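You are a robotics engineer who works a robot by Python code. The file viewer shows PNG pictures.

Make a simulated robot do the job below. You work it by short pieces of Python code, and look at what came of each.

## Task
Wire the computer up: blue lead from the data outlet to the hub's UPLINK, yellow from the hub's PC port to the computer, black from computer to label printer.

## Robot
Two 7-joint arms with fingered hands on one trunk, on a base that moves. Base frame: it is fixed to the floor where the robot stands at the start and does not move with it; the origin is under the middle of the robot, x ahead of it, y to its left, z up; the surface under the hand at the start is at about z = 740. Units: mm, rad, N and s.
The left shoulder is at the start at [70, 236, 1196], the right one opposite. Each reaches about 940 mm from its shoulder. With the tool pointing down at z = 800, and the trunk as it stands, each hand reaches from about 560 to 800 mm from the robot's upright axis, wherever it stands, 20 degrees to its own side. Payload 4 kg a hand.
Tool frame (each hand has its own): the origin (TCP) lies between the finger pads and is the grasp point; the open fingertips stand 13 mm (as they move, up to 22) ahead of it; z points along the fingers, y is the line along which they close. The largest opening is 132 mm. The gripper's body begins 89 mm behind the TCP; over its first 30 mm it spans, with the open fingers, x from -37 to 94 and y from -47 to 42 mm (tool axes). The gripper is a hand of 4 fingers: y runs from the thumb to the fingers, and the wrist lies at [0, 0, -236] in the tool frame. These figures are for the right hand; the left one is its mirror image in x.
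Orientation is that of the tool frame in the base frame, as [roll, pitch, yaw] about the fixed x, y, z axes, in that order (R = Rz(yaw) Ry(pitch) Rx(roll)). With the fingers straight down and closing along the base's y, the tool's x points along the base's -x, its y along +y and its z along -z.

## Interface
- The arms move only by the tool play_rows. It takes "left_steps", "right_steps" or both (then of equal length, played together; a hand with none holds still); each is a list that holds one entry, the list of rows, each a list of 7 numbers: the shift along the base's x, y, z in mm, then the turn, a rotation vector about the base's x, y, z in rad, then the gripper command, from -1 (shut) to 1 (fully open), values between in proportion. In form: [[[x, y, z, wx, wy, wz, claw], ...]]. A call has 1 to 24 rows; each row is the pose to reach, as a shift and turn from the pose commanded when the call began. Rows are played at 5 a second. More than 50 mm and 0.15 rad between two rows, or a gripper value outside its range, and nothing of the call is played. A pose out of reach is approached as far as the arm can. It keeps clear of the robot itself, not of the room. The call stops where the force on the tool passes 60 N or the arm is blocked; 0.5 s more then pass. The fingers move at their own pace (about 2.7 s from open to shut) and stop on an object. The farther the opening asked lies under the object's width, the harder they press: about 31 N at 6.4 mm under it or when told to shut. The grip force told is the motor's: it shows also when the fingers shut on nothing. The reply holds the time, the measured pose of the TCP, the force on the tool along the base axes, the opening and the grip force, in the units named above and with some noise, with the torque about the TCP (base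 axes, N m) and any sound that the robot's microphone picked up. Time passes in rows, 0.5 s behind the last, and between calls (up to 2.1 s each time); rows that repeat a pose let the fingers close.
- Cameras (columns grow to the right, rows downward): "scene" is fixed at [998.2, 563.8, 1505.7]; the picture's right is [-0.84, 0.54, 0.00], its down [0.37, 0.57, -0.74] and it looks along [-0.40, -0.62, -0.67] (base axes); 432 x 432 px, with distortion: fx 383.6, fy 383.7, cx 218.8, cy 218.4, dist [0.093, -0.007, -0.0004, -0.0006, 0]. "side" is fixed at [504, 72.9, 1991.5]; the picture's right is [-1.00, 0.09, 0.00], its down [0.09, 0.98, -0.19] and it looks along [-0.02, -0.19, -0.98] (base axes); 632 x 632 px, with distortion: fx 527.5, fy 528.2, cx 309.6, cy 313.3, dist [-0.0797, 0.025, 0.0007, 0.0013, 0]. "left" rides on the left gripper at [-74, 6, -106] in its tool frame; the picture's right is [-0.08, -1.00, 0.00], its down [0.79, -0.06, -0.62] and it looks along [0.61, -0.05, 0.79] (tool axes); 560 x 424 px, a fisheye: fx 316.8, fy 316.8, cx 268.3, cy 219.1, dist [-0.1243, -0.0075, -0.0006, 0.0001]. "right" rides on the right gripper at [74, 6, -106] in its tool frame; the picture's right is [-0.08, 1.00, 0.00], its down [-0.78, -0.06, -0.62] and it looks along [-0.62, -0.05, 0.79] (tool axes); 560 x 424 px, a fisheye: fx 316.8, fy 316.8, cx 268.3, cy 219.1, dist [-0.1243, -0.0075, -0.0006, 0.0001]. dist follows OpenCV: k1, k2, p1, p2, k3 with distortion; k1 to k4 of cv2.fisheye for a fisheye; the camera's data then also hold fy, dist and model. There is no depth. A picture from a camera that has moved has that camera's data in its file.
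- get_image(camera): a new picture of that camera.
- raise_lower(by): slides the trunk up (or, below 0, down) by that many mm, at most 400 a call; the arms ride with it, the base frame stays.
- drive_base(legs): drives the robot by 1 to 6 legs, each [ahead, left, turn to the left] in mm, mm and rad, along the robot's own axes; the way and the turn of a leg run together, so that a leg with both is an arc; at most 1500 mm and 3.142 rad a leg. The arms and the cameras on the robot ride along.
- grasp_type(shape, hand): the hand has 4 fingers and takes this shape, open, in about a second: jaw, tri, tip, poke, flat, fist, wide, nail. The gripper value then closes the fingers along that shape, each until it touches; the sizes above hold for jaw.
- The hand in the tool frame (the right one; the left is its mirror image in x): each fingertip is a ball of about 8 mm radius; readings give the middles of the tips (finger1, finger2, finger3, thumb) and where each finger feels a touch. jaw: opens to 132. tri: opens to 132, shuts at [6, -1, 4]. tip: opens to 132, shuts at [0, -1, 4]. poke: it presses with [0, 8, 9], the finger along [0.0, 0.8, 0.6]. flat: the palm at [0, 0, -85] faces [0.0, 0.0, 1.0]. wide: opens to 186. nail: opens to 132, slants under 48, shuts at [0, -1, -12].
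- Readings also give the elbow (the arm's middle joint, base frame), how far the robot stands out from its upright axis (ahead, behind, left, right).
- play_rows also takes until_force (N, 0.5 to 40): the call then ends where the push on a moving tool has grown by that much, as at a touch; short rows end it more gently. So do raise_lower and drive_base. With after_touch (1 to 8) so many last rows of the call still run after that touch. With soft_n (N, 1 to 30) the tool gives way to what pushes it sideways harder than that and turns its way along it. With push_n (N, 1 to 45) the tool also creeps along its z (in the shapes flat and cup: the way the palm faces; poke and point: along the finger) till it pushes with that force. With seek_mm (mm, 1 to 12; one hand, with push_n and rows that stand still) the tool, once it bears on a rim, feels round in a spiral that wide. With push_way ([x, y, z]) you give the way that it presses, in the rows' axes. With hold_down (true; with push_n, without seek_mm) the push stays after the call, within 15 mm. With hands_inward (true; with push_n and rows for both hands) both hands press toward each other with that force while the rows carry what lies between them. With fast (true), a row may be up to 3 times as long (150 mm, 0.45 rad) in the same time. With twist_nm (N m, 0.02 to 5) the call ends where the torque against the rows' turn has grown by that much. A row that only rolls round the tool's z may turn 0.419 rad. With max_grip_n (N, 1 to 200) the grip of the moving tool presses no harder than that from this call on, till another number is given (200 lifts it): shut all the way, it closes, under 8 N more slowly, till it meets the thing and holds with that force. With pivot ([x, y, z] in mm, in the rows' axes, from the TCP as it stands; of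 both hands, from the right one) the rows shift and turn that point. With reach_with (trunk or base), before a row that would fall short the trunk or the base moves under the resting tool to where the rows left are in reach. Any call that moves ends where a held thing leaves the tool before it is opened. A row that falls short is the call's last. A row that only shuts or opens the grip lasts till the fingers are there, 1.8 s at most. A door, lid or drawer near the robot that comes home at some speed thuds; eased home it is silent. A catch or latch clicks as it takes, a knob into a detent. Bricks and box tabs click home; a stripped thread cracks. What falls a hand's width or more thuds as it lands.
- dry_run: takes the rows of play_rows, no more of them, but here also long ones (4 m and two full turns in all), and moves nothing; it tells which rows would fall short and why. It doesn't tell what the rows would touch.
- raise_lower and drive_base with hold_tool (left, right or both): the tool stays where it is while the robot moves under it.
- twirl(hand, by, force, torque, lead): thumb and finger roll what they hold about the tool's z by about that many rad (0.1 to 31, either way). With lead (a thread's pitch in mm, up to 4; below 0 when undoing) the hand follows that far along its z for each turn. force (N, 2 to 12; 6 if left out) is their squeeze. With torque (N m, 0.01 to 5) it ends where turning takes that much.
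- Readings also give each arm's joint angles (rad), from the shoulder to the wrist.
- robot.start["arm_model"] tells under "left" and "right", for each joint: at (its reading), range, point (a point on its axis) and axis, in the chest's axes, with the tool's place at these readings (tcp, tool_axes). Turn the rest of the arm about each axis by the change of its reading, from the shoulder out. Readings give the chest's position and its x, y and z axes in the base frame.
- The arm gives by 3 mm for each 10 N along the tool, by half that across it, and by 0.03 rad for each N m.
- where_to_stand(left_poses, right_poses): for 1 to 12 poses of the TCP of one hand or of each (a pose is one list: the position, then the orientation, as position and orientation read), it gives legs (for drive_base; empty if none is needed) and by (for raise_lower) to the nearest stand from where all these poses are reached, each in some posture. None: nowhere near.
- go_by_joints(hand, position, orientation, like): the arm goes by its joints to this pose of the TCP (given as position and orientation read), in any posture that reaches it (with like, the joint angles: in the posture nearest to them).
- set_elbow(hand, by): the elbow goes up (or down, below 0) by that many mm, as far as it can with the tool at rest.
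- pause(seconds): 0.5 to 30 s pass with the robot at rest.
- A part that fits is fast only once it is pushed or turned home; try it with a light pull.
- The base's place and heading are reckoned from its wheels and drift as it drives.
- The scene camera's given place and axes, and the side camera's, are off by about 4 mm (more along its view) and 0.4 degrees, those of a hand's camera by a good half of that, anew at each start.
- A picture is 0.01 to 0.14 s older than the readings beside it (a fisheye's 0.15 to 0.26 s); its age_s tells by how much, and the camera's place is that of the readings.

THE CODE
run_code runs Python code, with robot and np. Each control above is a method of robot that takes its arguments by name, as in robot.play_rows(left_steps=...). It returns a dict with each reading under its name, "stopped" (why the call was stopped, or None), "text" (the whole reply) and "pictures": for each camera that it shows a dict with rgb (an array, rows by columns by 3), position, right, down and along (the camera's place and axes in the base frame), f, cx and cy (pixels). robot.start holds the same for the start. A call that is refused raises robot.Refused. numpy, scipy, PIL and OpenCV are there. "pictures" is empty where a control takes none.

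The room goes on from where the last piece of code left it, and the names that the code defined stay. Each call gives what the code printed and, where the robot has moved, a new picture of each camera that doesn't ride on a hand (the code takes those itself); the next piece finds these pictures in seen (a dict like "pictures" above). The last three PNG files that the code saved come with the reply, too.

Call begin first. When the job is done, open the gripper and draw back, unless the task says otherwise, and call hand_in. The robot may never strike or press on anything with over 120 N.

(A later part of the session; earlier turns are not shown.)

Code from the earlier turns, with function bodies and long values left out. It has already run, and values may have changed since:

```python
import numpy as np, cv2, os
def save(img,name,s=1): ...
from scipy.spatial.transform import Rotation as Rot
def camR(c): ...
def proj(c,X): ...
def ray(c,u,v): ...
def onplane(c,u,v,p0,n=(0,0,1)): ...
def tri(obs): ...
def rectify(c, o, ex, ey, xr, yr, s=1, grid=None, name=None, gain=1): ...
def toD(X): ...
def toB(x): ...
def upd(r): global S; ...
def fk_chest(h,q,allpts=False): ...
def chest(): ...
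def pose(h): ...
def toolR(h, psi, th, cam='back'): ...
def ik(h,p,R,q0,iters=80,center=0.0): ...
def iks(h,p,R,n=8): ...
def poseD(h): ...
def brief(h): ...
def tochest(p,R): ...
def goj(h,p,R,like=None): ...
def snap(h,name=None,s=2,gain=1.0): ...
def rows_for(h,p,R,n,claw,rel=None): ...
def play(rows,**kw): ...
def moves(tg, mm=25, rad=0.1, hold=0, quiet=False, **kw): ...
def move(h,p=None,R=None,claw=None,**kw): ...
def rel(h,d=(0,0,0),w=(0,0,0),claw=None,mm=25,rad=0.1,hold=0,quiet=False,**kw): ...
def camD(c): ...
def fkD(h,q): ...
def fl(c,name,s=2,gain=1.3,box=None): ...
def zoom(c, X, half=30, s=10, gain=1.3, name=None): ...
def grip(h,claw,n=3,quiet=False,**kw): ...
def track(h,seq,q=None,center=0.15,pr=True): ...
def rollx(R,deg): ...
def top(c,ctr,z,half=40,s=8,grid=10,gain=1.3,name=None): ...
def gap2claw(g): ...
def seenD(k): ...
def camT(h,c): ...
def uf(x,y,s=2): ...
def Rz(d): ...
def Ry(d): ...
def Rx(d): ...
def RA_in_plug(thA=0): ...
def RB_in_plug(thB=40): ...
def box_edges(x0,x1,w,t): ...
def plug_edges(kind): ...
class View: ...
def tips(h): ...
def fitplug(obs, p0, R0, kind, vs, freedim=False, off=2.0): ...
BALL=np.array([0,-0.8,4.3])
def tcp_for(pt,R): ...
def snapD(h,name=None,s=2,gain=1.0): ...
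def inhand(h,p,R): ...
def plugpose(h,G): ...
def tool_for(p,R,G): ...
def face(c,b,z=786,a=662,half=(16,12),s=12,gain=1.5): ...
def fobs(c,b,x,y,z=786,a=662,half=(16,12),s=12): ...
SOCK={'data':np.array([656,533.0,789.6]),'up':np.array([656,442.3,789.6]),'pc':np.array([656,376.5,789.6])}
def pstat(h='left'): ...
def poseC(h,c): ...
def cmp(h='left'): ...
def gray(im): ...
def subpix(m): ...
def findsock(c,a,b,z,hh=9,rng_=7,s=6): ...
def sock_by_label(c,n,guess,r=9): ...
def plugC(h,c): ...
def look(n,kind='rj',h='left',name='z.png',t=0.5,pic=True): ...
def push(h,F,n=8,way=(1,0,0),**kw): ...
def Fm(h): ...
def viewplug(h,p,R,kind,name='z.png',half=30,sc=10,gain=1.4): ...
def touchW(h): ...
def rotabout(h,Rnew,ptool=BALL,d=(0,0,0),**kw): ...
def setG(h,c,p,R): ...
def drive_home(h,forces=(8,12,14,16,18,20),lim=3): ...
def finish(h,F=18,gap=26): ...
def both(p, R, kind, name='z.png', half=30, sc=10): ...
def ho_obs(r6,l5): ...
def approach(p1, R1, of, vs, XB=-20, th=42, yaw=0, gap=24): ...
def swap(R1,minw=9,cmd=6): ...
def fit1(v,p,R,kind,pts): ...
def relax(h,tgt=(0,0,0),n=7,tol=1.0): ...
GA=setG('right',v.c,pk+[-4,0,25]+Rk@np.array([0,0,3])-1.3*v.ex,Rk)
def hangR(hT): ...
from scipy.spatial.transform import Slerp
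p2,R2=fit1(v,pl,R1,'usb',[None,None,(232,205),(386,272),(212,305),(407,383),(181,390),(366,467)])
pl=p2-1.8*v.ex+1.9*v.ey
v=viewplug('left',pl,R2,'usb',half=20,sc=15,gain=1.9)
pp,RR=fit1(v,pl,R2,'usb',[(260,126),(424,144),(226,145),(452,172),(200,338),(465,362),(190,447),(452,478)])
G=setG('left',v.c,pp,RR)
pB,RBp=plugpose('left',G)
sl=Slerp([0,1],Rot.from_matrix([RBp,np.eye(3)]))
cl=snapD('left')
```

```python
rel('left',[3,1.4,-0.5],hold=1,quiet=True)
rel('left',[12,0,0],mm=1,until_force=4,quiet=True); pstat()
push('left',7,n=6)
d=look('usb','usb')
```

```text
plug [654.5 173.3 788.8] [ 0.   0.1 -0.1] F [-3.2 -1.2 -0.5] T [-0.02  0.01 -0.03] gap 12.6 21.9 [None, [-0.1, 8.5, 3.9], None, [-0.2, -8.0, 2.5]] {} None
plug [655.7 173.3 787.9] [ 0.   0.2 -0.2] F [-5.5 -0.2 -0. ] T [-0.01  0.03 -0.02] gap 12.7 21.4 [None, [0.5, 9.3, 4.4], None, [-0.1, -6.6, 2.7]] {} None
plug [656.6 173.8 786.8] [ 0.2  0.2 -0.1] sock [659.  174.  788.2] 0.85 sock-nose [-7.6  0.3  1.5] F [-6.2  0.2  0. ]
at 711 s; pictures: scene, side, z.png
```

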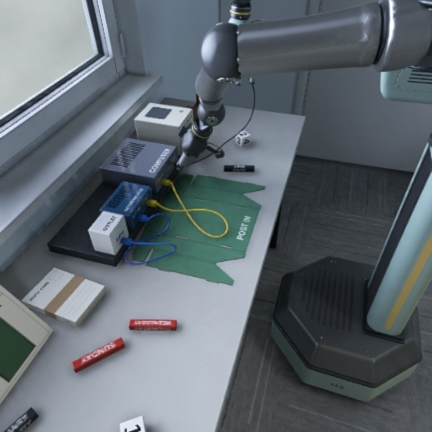

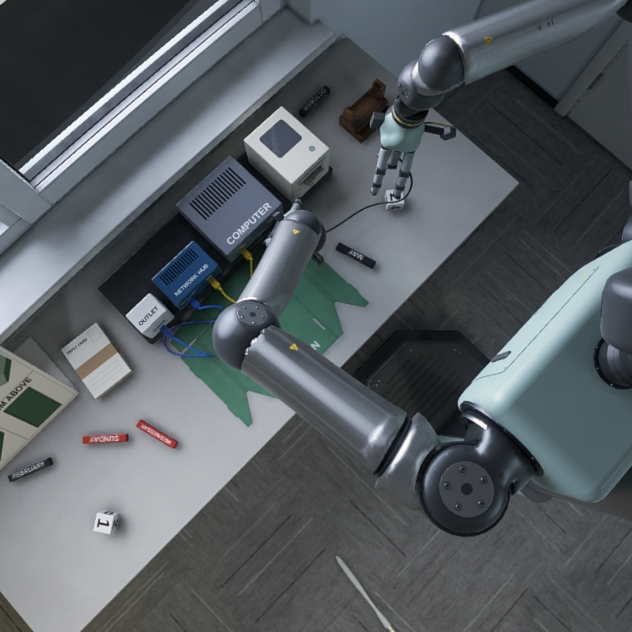

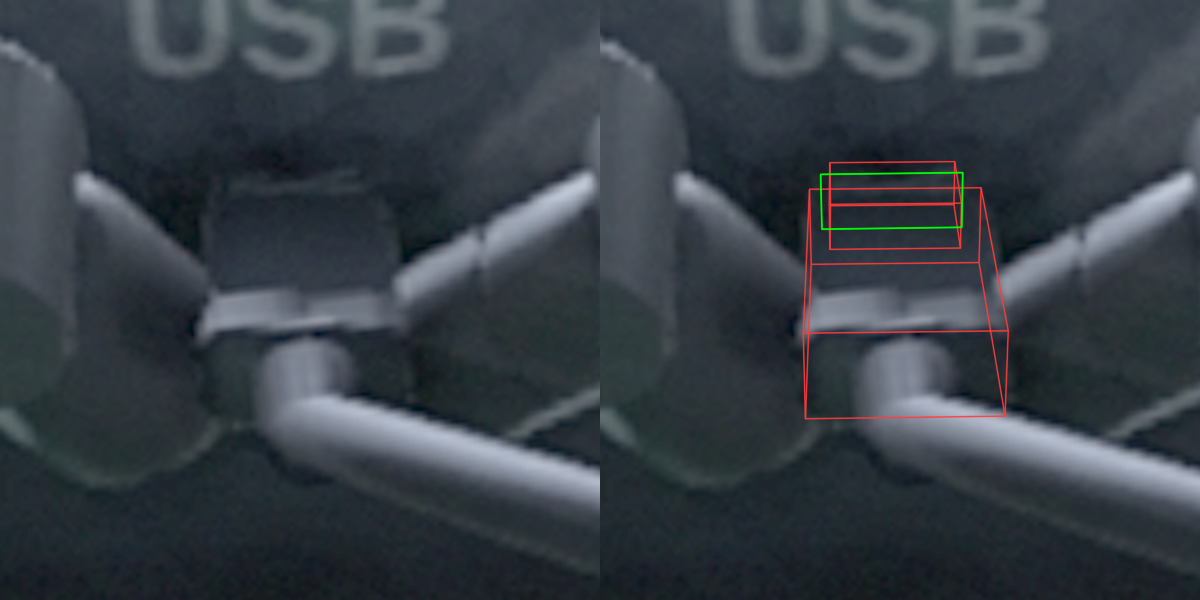

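```python
ok=drive_home('left',(9,12,14,16,18)); print(ok)
d=look('usb','usb')
```

```text
plug [657.3 172.7 787.2] [ 0.1  0.3 -0.2] F [-7.6 -0.4  0.4] T [-0.02  0.06  0.  ] gap 12.7 22.1 [None, [0.1, 8.9, 3.4], None, [0.3, -6.7, 3.0]] {} None
plug [658.3 173.6 787.8] [ 0.1  0.4 -0.2] F [-10.3   0.4  -0.3] T [-0.01  0.03 -0.04] gap 12.7 21.6 [None, [0.2, 8.8, 3.8], [29.2, 76.3, 6.0], [0.3, -6.9, 2.3]] {} None
spare finger touches [None, [635.0, 164.3, 788.6], [658.9, 96.6, 804.3], [635.1, 180.0, 789.0]]
False
plug [657.7 173.5 787.1] [ 0.1  0.4 -0.3] sock [659.  173.9 788.9] 0.82 sock-nose [-8.7  0.5  1.9] F [-11.7   0.6   0. ]
at 713 s; pictures: scene, side, z.png
```

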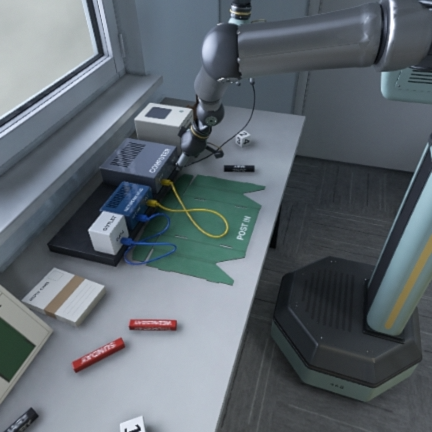

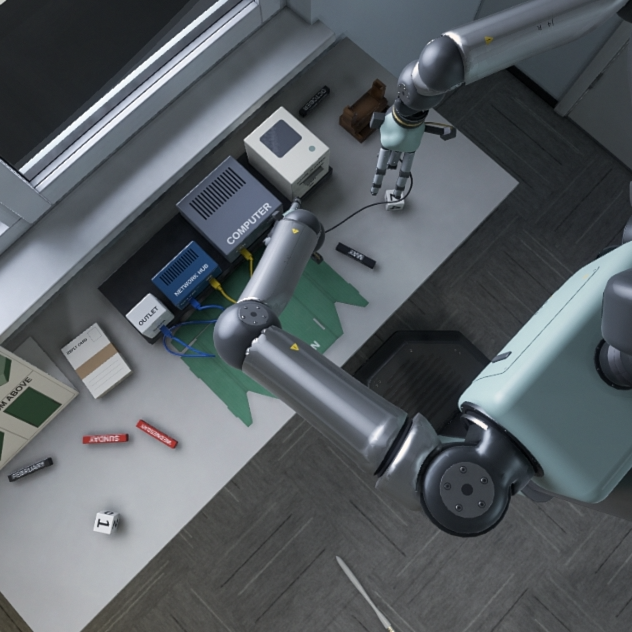

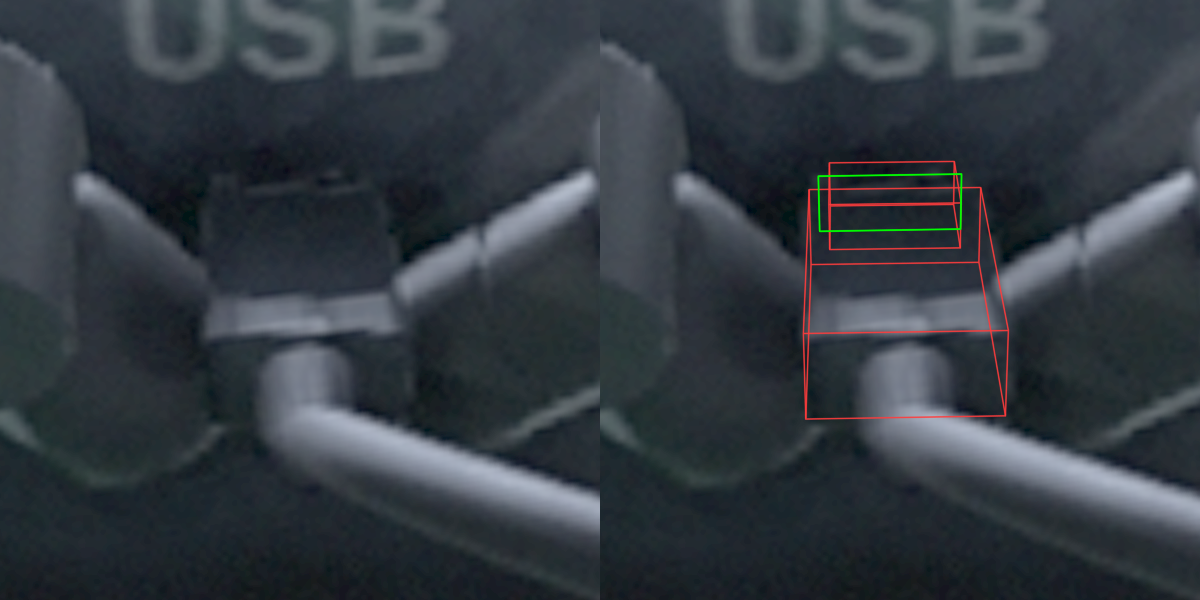

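```python
import inspect
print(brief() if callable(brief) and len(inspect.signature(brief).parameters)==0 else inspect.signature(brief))
```

```text
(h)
at 713 s; pictures: none, as the robot has not moved
```

```python
relax('left')
c=snapD('left'); pp,RR=plugC('left',c); print(pp, Rot.from_matrix(RR).as_euler('xyz',degrees=True))
v=viewplug('left',pp,RR,'usb',half=30,sc=10,gain=1.8)
fl(c,'l.png')
print(tips('left') if True else 0)
```

```text
plug [656.9 172.8 789.3] [ 0.   0.1 -0.1] F [-1.8 -1.1  0. ] T [ 0.02  0.02 -0.04] gap 12.6 21.5 [None, [-0.2, 9.7, 3.0], None, [-0.7, -6.6, 2.2]] {} None
[658.45 173.32 788.14] [ 0.08  0.12 -0.17]
[[610.    94.3  783.45]
 [633.83 159.65 789.84]
 [651.41  93.52 804.84]
 [633.82 186.46 788.85]]
at 720 s; pictures: scene, side, z.png, l.png
```

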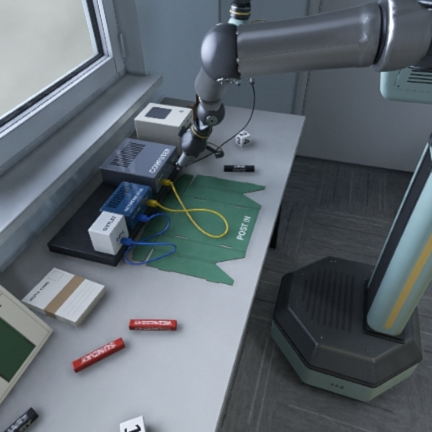

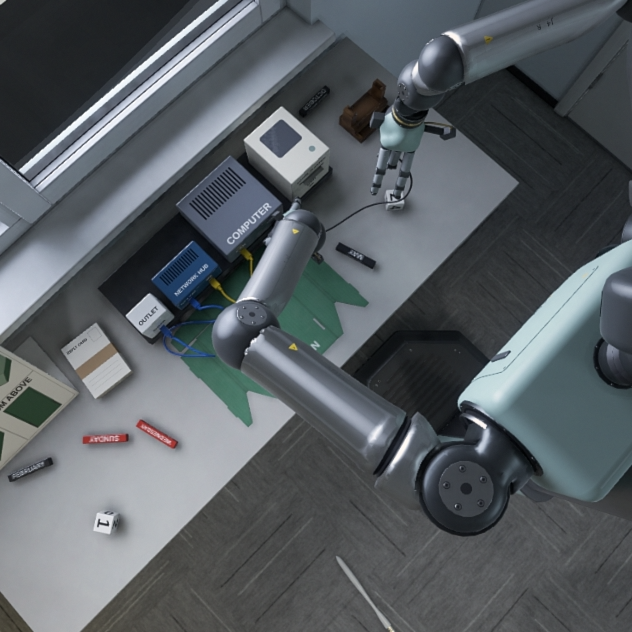

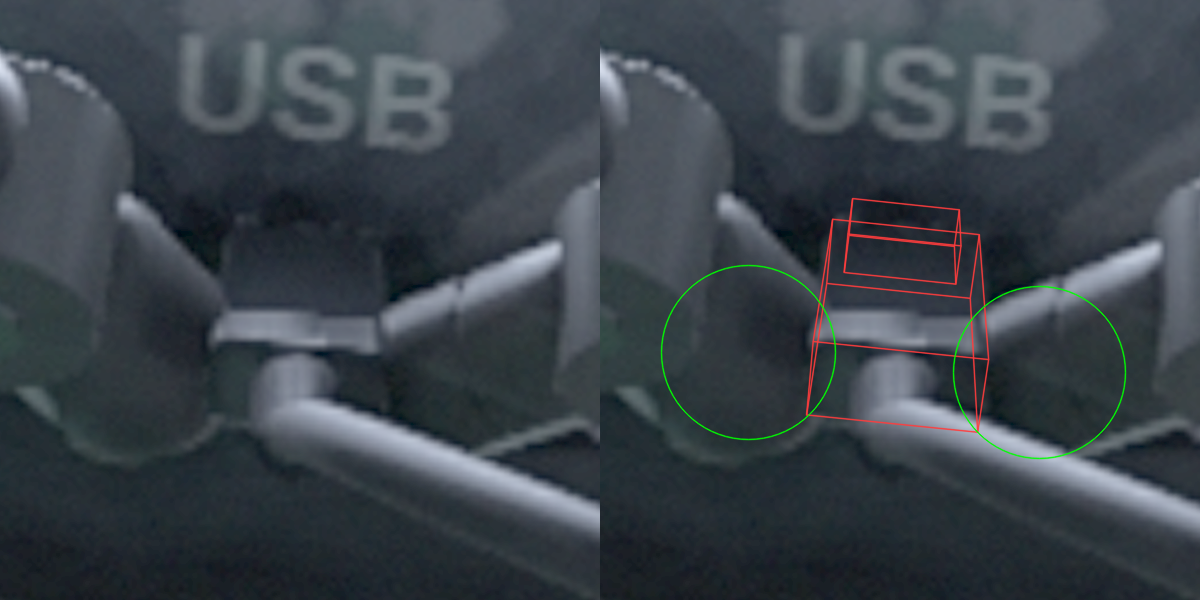

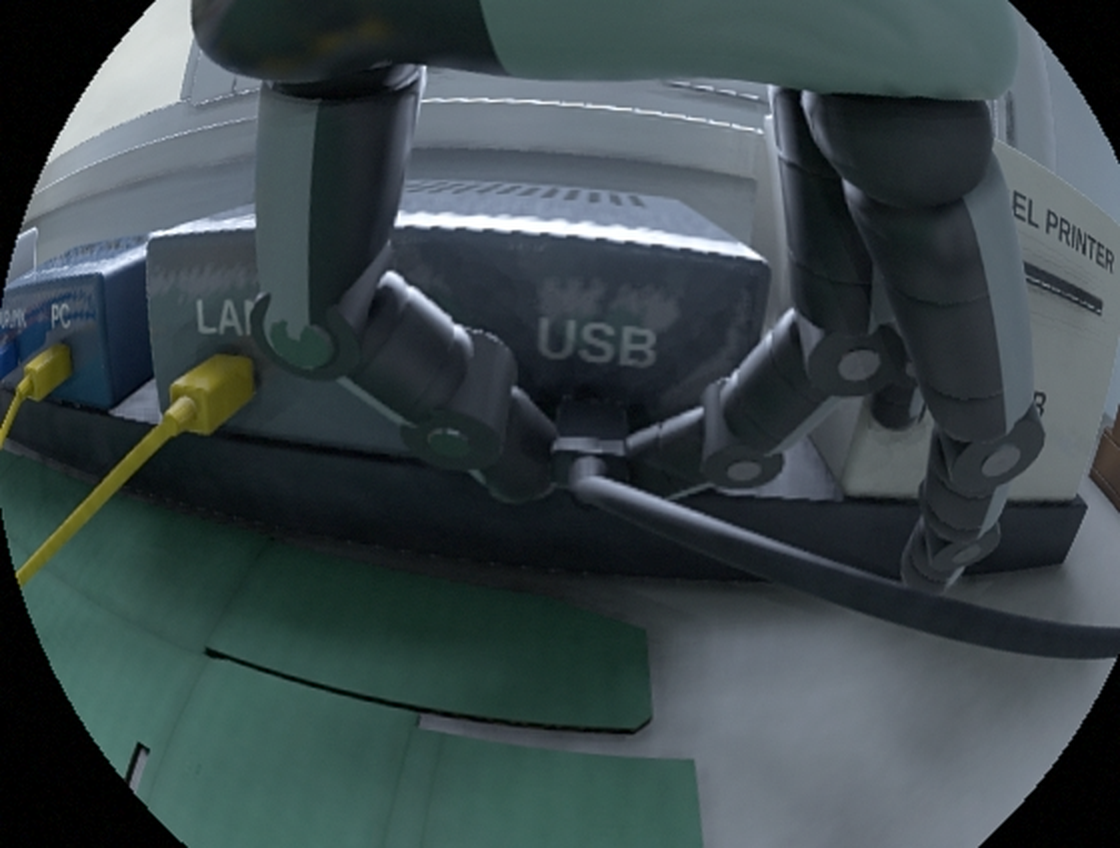

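```python
pp0=pp.copy()
grip('left',gap2claw(20),n=3)
rotabout('left',Rz(-2.5)@RB_in_plug(42),d=[-0.5,0,0],mm=3,rad=0.06,hold=2)
v=viewplug('left',pp0,np.eye(3),'usb',half=30,sc=10,gain=1.8)
print(tips('left'))
```

```text
left claw -0.696969696969697 gap 19.8 grip 0.1 [[-23.4, 78.2, 3.5], [-0.5, 17.0, 5.1], [23.2, 78.7, 4.2], [0.5, -18.0, 2.7]] {'left_touch': [None, None, [28.9, 76.8, 6.6], None], 'right_touch': [None, [0.3, 5.6, 5.0], None, [-0.8, -3.8, 3.9]]} None
left pos [632.2 172.5 791.5] z [ 0.66 -0.11 -0.74] y [-0.1  -0.99  0.06] F [-0.2 -0.7  0.3] gap 19.5 grip 0.0 q [ 1.41  0.31 -2.19  1.57 -0.45 -0.78  0.97] elb [ 401.  444. 1217.] stop None
[[597.44  73.02 791.59]
 [634.46 154.69 788.34]
 [631.56  71.64 821.97]
 [636.68 190.91 788.25]]
at 724 s; pictures: scene, side, z.png
```

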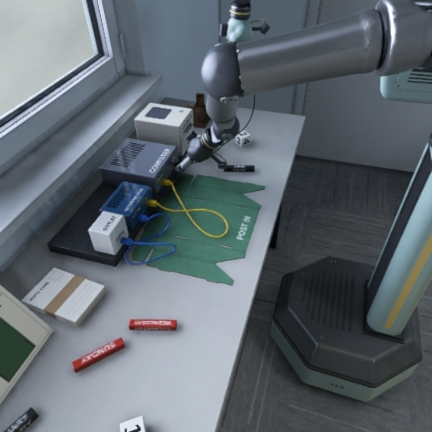

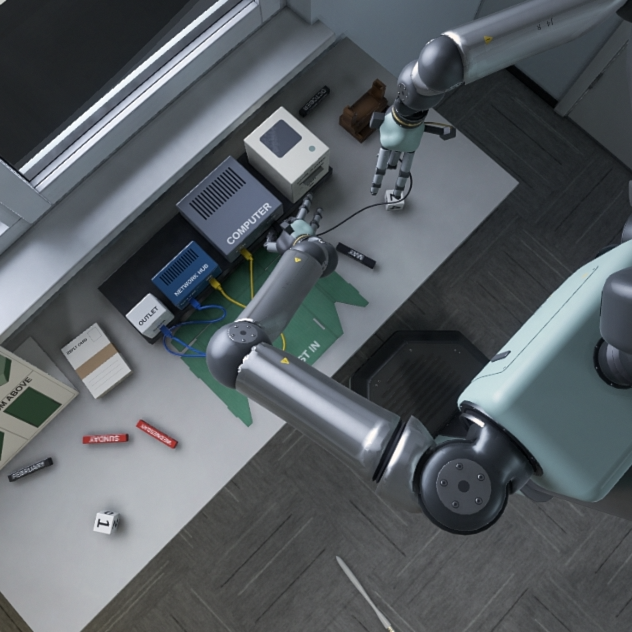

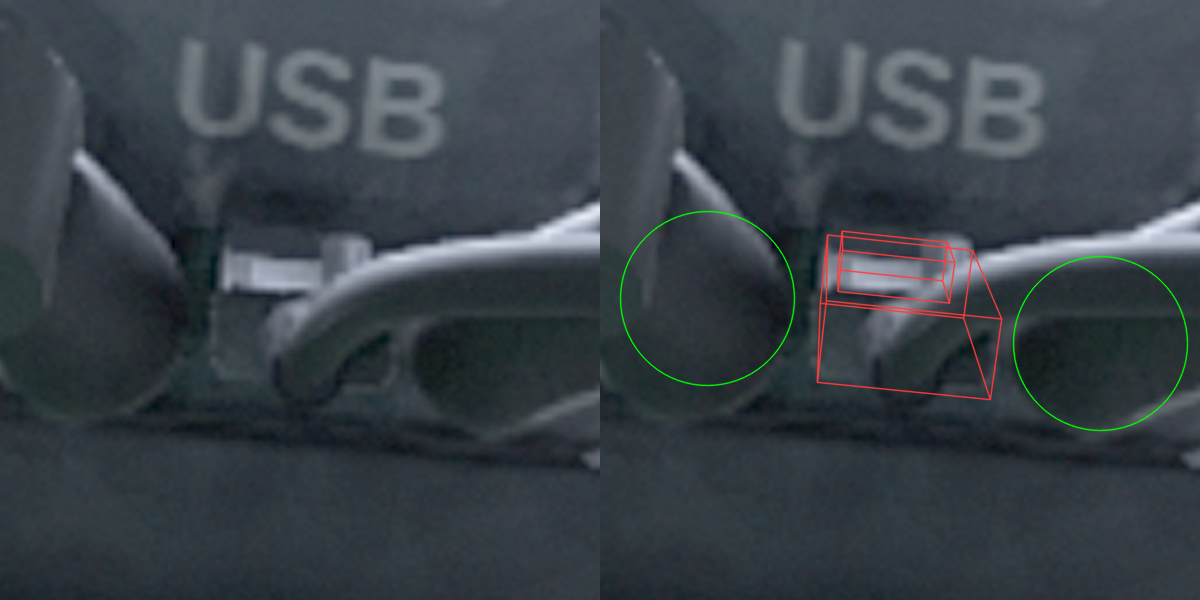

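```python
grip('left',gap2claw(8),n=5,max_grip_n=5)
grip('left',gap2claw(8),n=4,max_grip_n=30)
c=snapD('left'); G=setG('left',c,pp0,np.eye(3))
pstat('left')
print(drive_home('left',(10,13,15,17,19,21)))
c=snapD('left'); pp,RR=plugC('left',c)
v=viewplug('left',pp,RR,'usb',half=30,sc=10,gain=1.8)
```

```text
left claw -0.8787878787878788 gap 12.9 grip 4.8 [[-23.1, 88.7, -0.9], [-0.1, 15.2, 4.9], [22.9, 83.9, 1.2], [0.2, -14.5, 3.3]] {'left_touch': [None, [0.5, 9.3, 4.0], None, [0.0, -6.6, 3.5]], 'right_touch': [None, [-0.4, 4.7, 5.0], None, [-0.5, -4.1, 3.9]]} None
left claw -0.8787878787878788 gap 11.8 grip 18.6 [[-22.9, 79.7, 3.0], [-0.2, 13.4, 5.7], [22.5, 78.3, 3.4], [-0.5, -14.2, 2.7]] {'left_touch': [None, [-0.3, 9.7, 4.4], None, [-0.2, -6.7, 4.2]], 'right_touch': [None, [0.2, 5.2, 3.5], None, [-0.5, -3.6, 3.5]]} None
plug [657.5 173.7 787.3] [ 0.1  0.1 -0.1] F [1.3 0.  0.1] T [0.   0.   0.04] gap 11.8 18.6 [None, [-0.3, 9.7, 4.4], None, [-0.2, -6.7, 4.2]] {} None
plug [658.9 172.2 785.9] [ 0.2  0.4 -0.2] F [-8.   0.8  0.1] T [0.01 0.   0.01] gap 12.2 20.0 [None, [-0.1, 8.6, 4.3], None, [0.7, -7.3, 3.7]] {} None
plug [661.4 173.6 786.1] [ 0.2  0.5 -0.2] F [-11.4   1.4  -0. ] T [ 0.    0.04 -0.01] gap 12.2 19.6 [None, [0.0, 8.5, 4.7], None, [-0.1, -6.9, 4.0]] {} None
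plug [662.5 173.  785.6] [ 0.1  0.6 -0.4] F [-11.5   1.1  -0.1] T [0.01 0.   0.06] gap 12.2 20.4 [None, [-0.3, 10.0, 3.8], None, [0.2, -6.9, 4.0]] {'heard': 'snap'} None
True
at 731 s; pictures: scene, side, z.png
```

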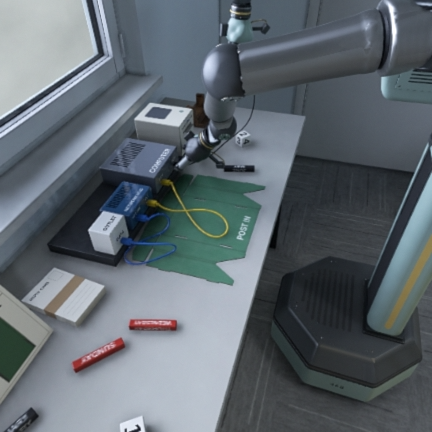

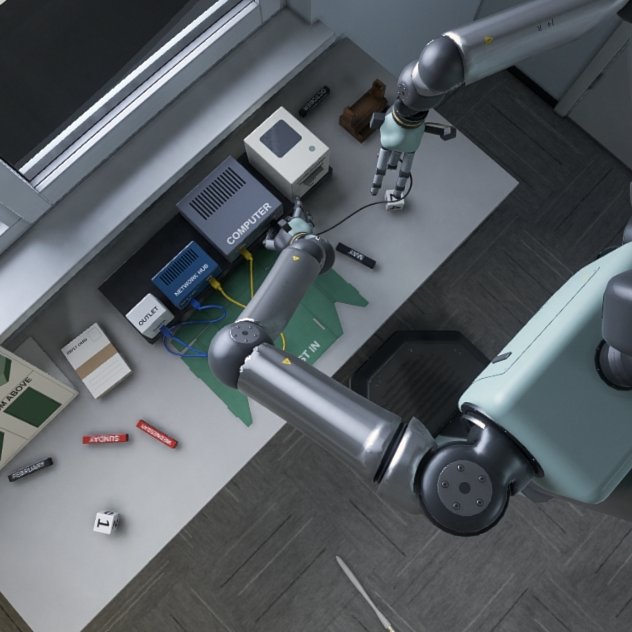

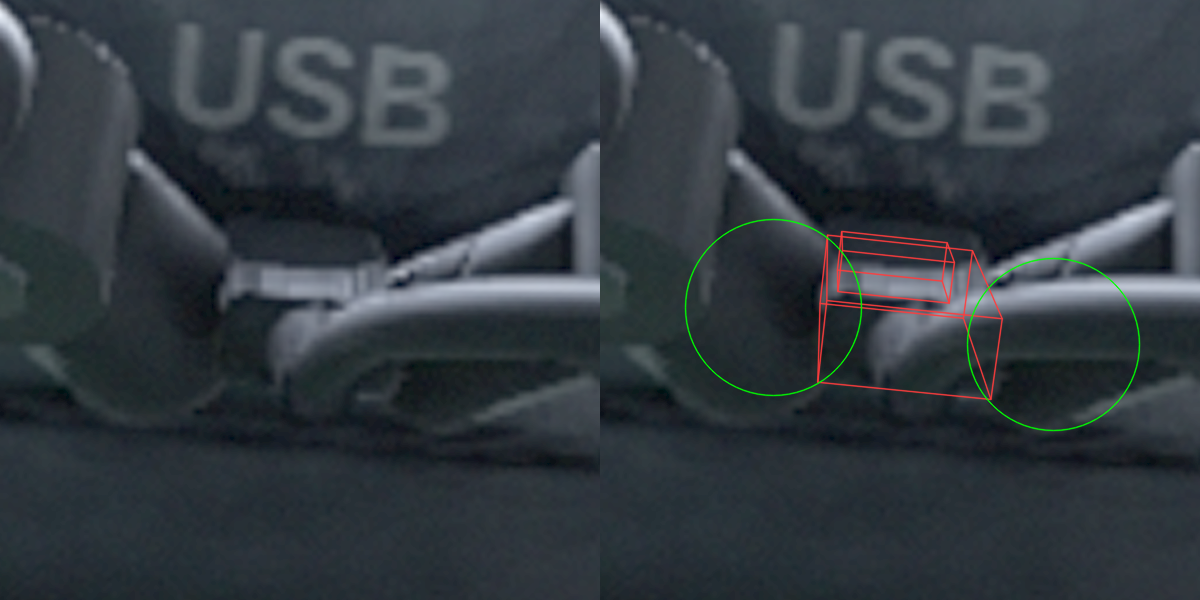

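```python
h='left'
push(h,18,n=5)
relax(h); relax(h,(3,0,0),n=4); relax(h,n=3)
grip(h,gap2claw(26),n=4,quiet=True)
c=snapD('left'); fl(c,'l.png')
c2=snapD('right'); fl(c2,'r.png')
print(tips('left'))
```

```text
plug [663.2 173.1 785.1] [ 0.2  0.7 -0.4] F [-17.1   2.2   0.6] T [-0.    0.06  0.05] gap 12.2 20.7 [None, [1.1, 8.8, 3.5], None, [0.0, -6.9, 4.2]] {} None
plug [663.5 173.5 786.2] [ 0.3 -0.1 -0.2] F [-3.3  0.3  0.5] T [0.01 0.06 0.02] gap 12.4 20.7 [None, [0.2, 8.6, 3.7], None, [0.6, -6.9, 3.7]] {} None
plug [663.2 172.7 787.4] [ 0.2 -0.1 -0.1] F [ 0.3 -2.2  0. ] T [-0.01  0.03 -0.01] gap 11.9 18.6 [None, [0.4, 9.0, 4.3], None, [0.1, -7.4, 4.3]] {} None
plug [662.9 172.6 787.2] [ 0.3 -0.2 -0.2] F [ 2.3 -1.7 -0.8] T [-0.01  0.02  0.04] gap 11.9 18.1 [None, [0.4, 8.4, 4.1], None, [-0.1, -6.6, 4.3]] {} None
[[600.42  73.29 791.02]
 [636.93 152.66 788.52]
 [634.39  72.25 821.57]
 [639.77 196.28 786.97]]
at 747 s; pictures: scene, side, l.png, r.png
```

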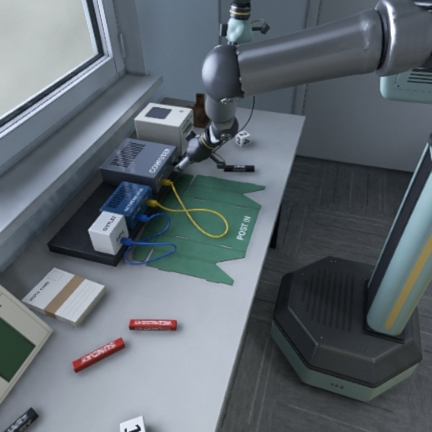

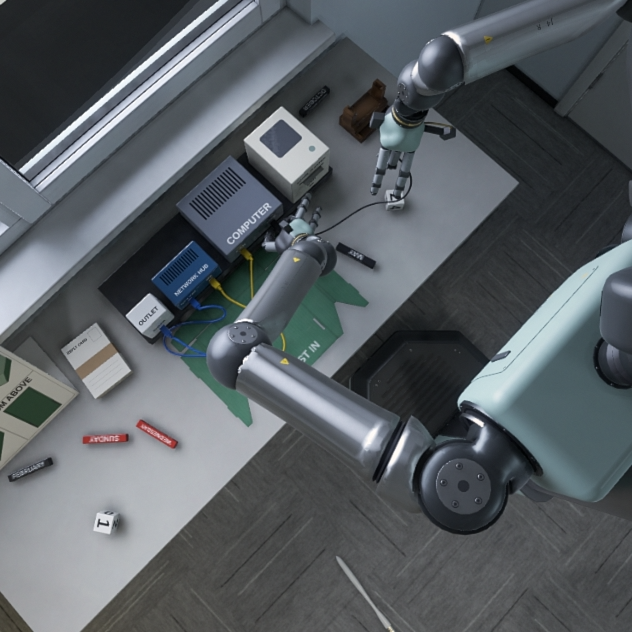

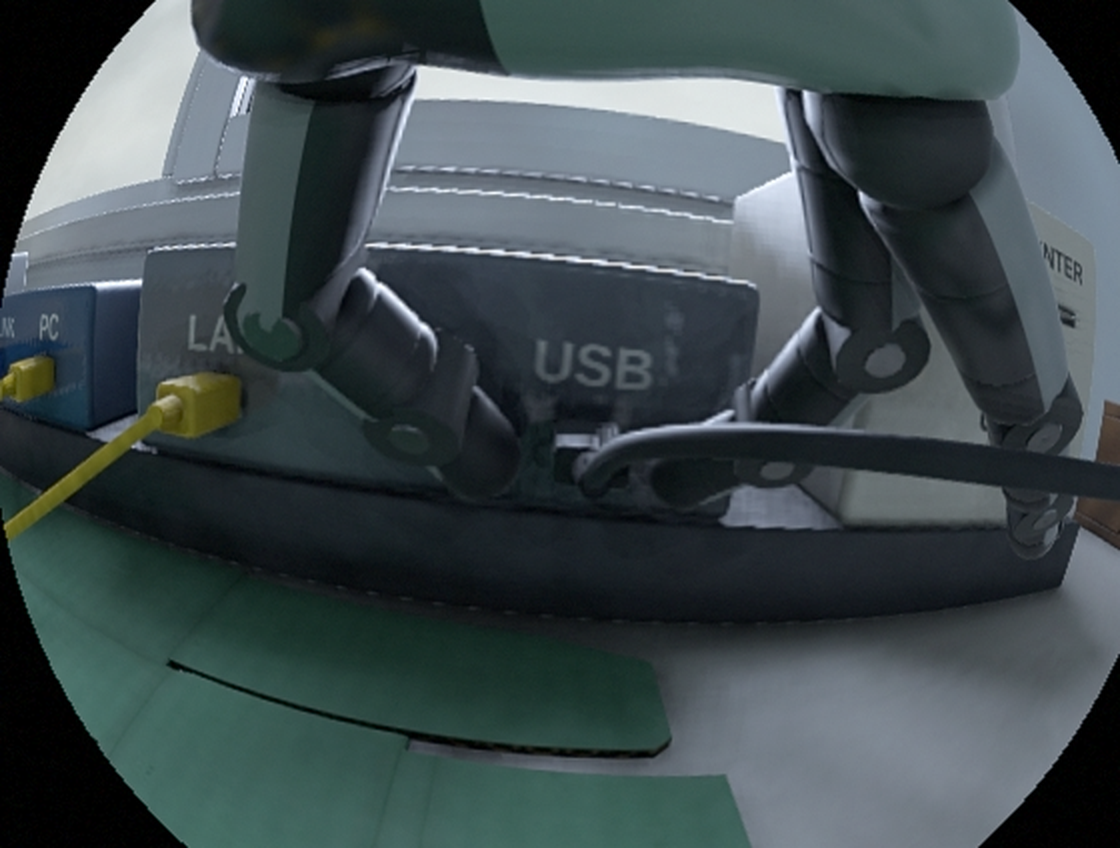

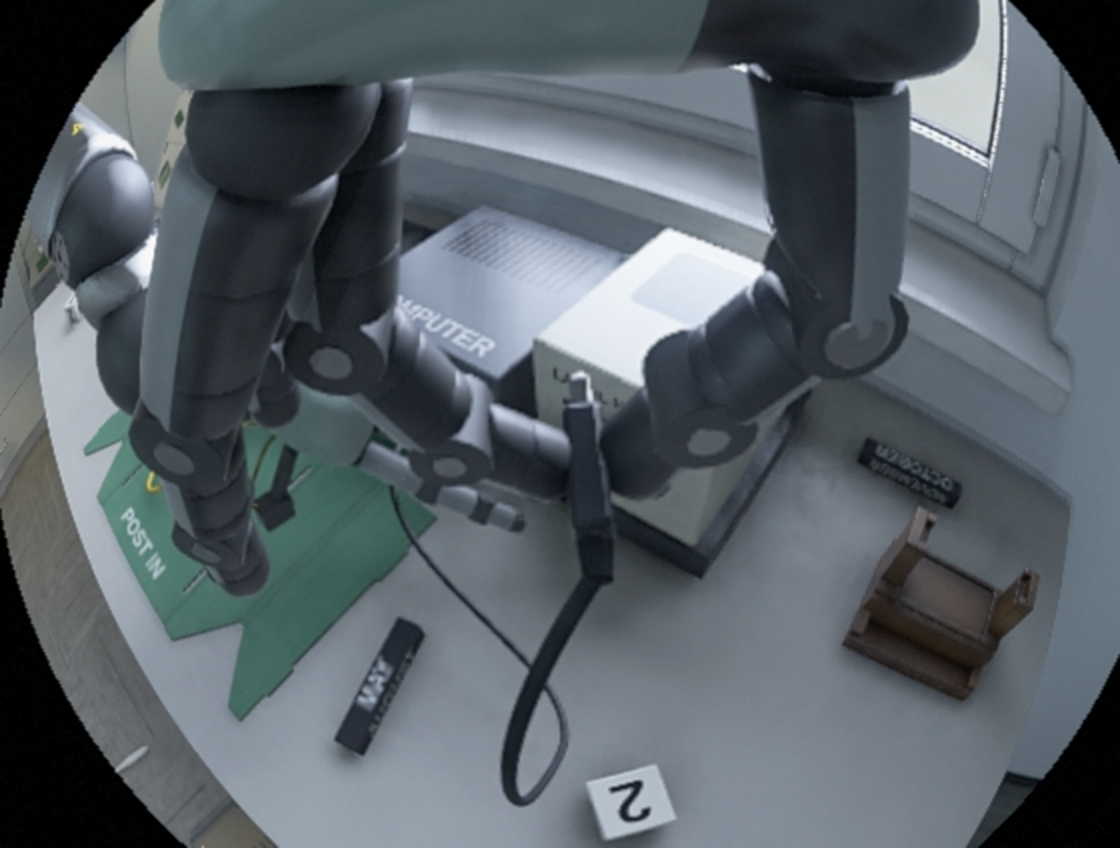

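```python
rel('left',[-4,0,24],mm=8,quiet=True); rel('left',[-15,5,50],mm=15,hold=1)
c=snapD('left'); fl(c,'l.png')
rel('left',[-30,40,80],mm=25,hold=1)
c2=snapD('right'); fl(c2,'r.png')
print(poseD('right'), GA)
```

```text
left pos [618.  179.7 864.5] z [ 0.66 -0.11 -0.74] y [-0.1  -0.99  0.06] F [ 0.9 -0.3  0.9] gap 26.4 grip 0.1 q [ 1.51  0.41 -2.07  1.78 -0.69 -0.82  1.08] elb [ 399.  473. 1249.] stop None
left pos [589.  218.3 944. ] z [ 0.66 -0.11 -0.74] y [-0.1  -0.99  0.06] F [0.2 0.4 0.5] gap 26.4 grip 0.0 q [ 1.67  0.56 -2.    2.04 -0.92 -0.79  1.25] elb [ 378.  520. 1305.] stop None
(array([ 521.58,  -40.06, 1019.6 ]), array([[-0.76, -0.65,  0.07],
       [-0.64,  0.76,  0.06],
       [-0.09, -0.  , -1.  ]])) (array([-10.64,   0.02,   7.28]), array([[-1.  , -0.  , -0.  ],
       [ 0.  ,  0.08, -1.  ],
       [ 0.  , -1.  , -0.08]]))
at 751 s; pictures: scene, side, l.png, r.png
```

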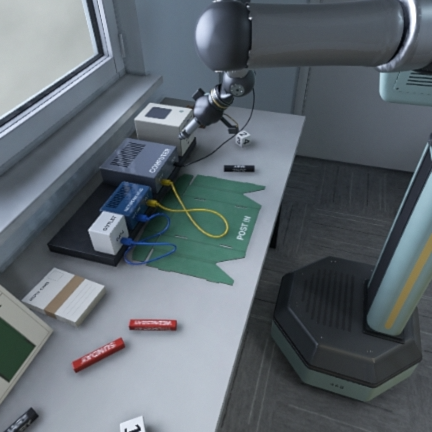

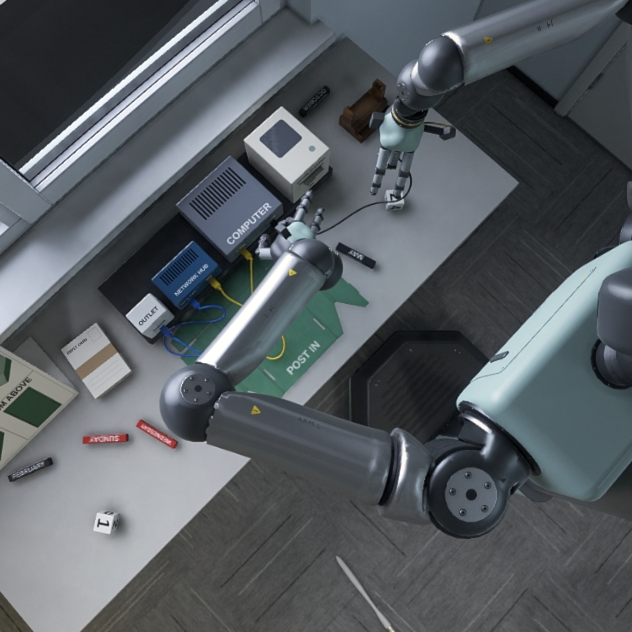

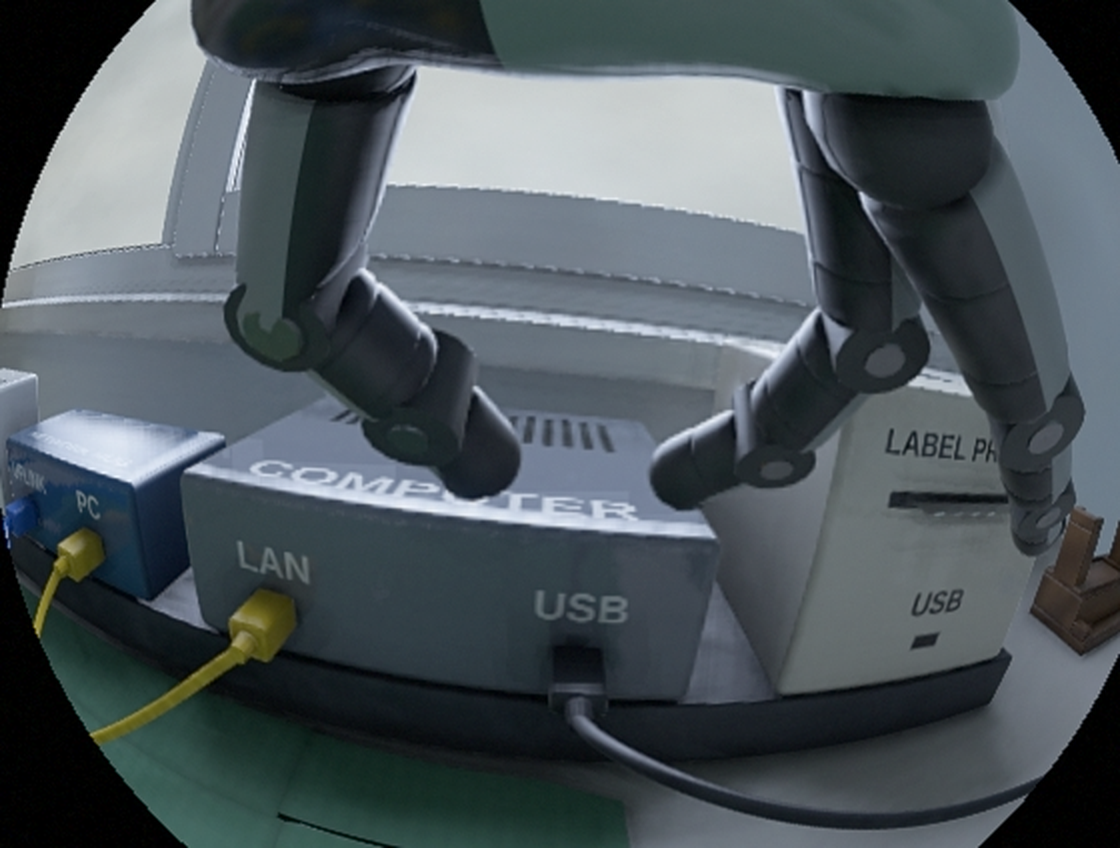

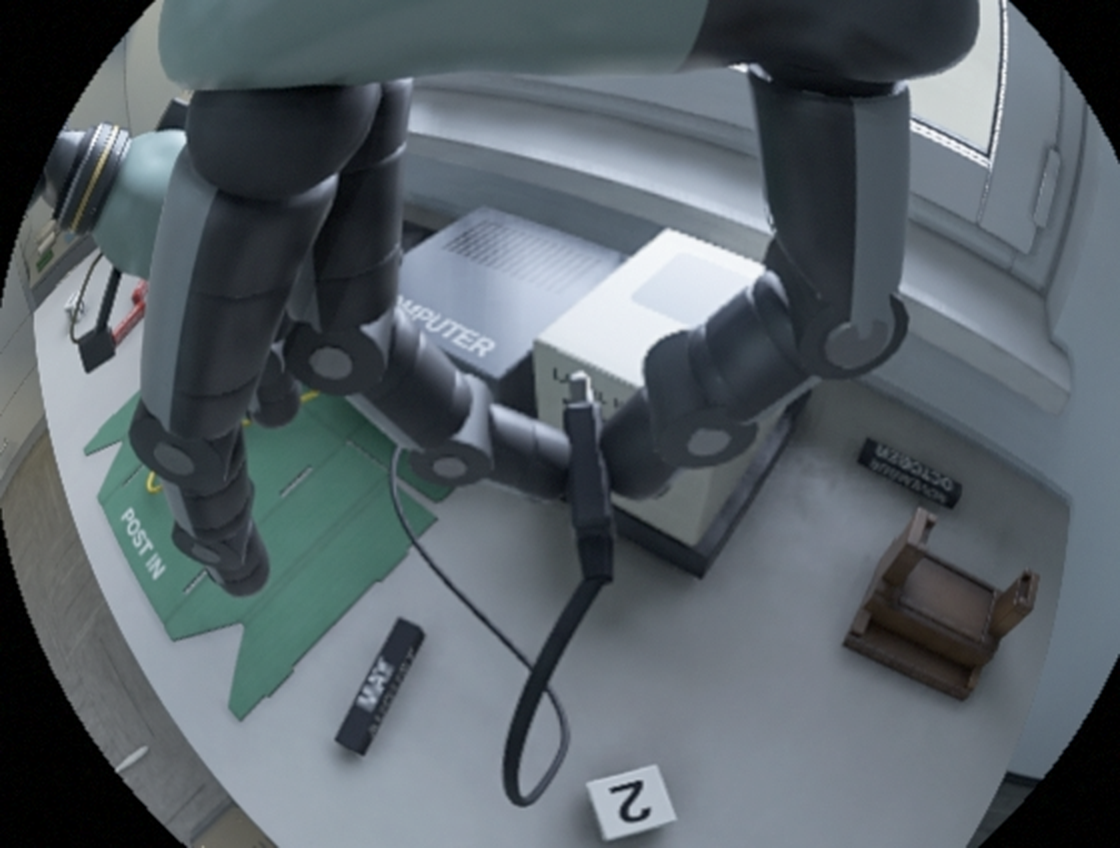

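```python
move('left',[550,427,1040],toolR('left',-40,30))
move('left',[530,387,1070],toolR('left',-80,30))
move('right',[510,20,1035],toolR('right',100,5),mm=15,rad=0.08)
move('right',[480,80,1045],toolR('right',170,5),mm=15,rad=0.08)
c2=snapD('right'); fl(c2,'r.png')
```

```text
left pos [ 550.   425.9 1041.4] z [ 0.39 -0.32 -0.86] y [-0.64 -0.77 -0.  ] F [ 0.6 -0.4 -0.4] gap 26.4 grip 0.2 q [ 2.06  1.27 -2.06  2.04 -0.96  0.07  0.1 ] elb [ 190.  687. 1332.] stop None
left pos [ 529.4  387.7 1069.9] z [ 0.08 -0.49 -0.87] y [-0.99 -0.16  0.  ] F [-1.  -0.2  0.3] gap 26.4 grip 0.0 q [ 2.08  1.12 -2.06  1.84 -1.04  0.52 -0.56] elb [ 231.  665. 1364.] stop None
right pos [ 510.4   19.8 1035.3] z [-0.01  0.09 -1.  ] y [-0.99 -0.16 -0.  ] F [ 0.2 -0.4  0.3] gap 5.1 grip 22.2 q [ 2.13  0.44 -2.15  1.86 -1.03  0.41 -0.34] elb [ 352. -234. 1447.] stop None
right pos [ 477.4   80.4 1044.8] z [-0.09  0.02 -1.  ] y [-0.17 -0.98 -0.  ] F [1.1 0.2 0.4] gap 5.1 grip 22.2 q [ 2.23  0.2  -2.23  1.83 -0.9   0.58 -1.37] elb [ 350. -150. 1487.] stop None
at 764 s; pictures: scene, side, r.png
```

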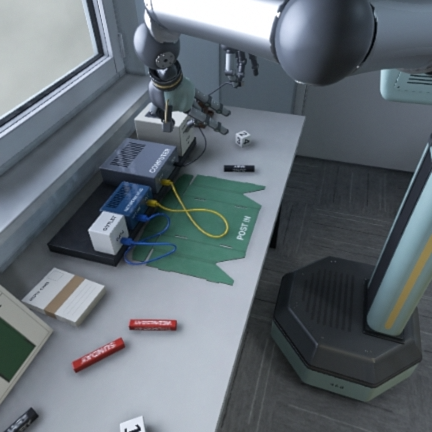

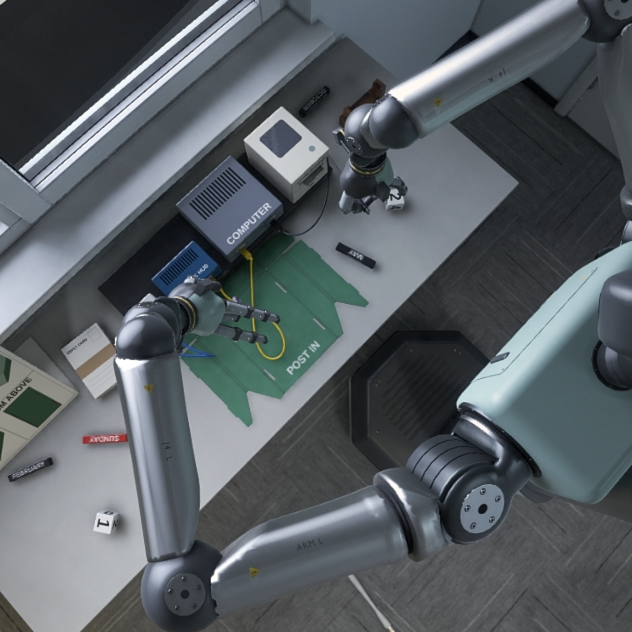

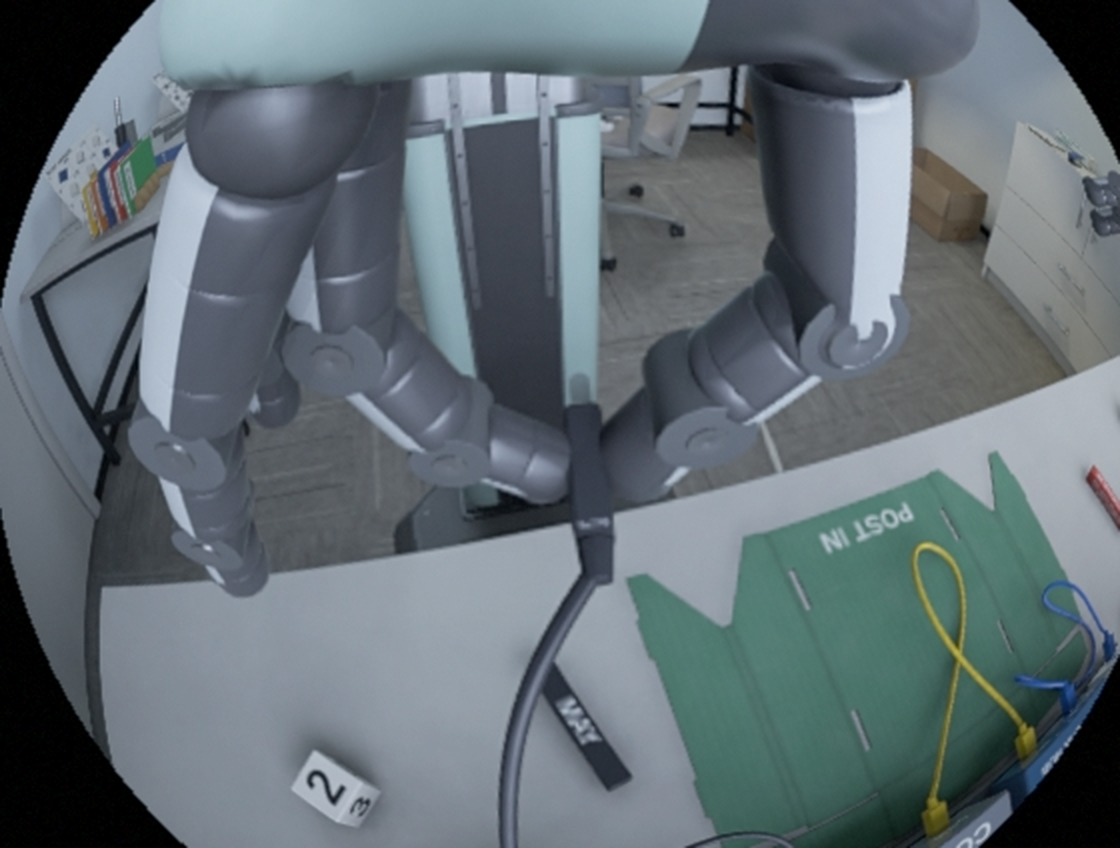

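```python
Rp=Rz(200)@Ry(20)@Rx(45)
move('right',[470,105,1045],toolR('right',200,5),mm=15,rad=0.08)
move('right',*tool_for([460,125,1045],Rp,GA),mm=15,rad=0.08,hold=1)
move('left',[500,347,1095],toolR('left',-110,30))
p1,R1=plugpose('right',GA)
RB=R1@RB_in_plug(42)
move('left',tcp_for(p1+R1@np.array([-20,0,0]),RB)-RB[:,2]*55,RB,claw=gap2claw(26),mm=15,rad=0.08,hold=2)
p1,R1=plugpose('right',GA)
vs=both(p1,R1,'usb',half=35,sc=9)
```

```text
right pos [ 471.7  104.8 1044.5] z [-0.07 -0.04 -1.  ] y [ 0.35 -0.94  0.01] F [-0.4  0.2  0.2] gap 5.1 grip 22.0 q [ 2.29  0.07 -2.27  1.82 -0.82  0.63 -1.8 ] elb [ 345. -105. 1500.] stop None
right pos [ 468.6  122.5 1053.9] z [ 0.02  0.7  -0.72] y [ 0.47 -0.64 -0.61] F [-0.   0.1 -0.6] gap 5.1 grip 22.2 q [ 2.    0.75 -2.16  2.1  -0.39  0.27 -2.18] elb [ 318. -329. 1387.] stop None
left pos [ 499.9  346.7 1096. ] z [-0.17 -0.47 -0.86] y [-0.94  0.34  0.  ] F [ 0.5  0.4 -1. ] gap 26.4 grip 0.1 q [ 2.14  0.92 -2.11  1.76 -1.14  0.78 -0.99] elb [ 277.  619. 1400.] stop None
left pos [ 491.3  164.8 1096.7] z [-0.24 -0.59 -0.77] y [ 0.   0.8 -0.6] F [-1.1 -0.2  0.1] gap 26.4 grip 0.0 q [ 2.02  0.66 -2.04  1.8  -0.71  0.75 -1.8 ] elb [ 336.  555. 1403.] stop None
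at 776 s; pictures: scene, side, z.png
```

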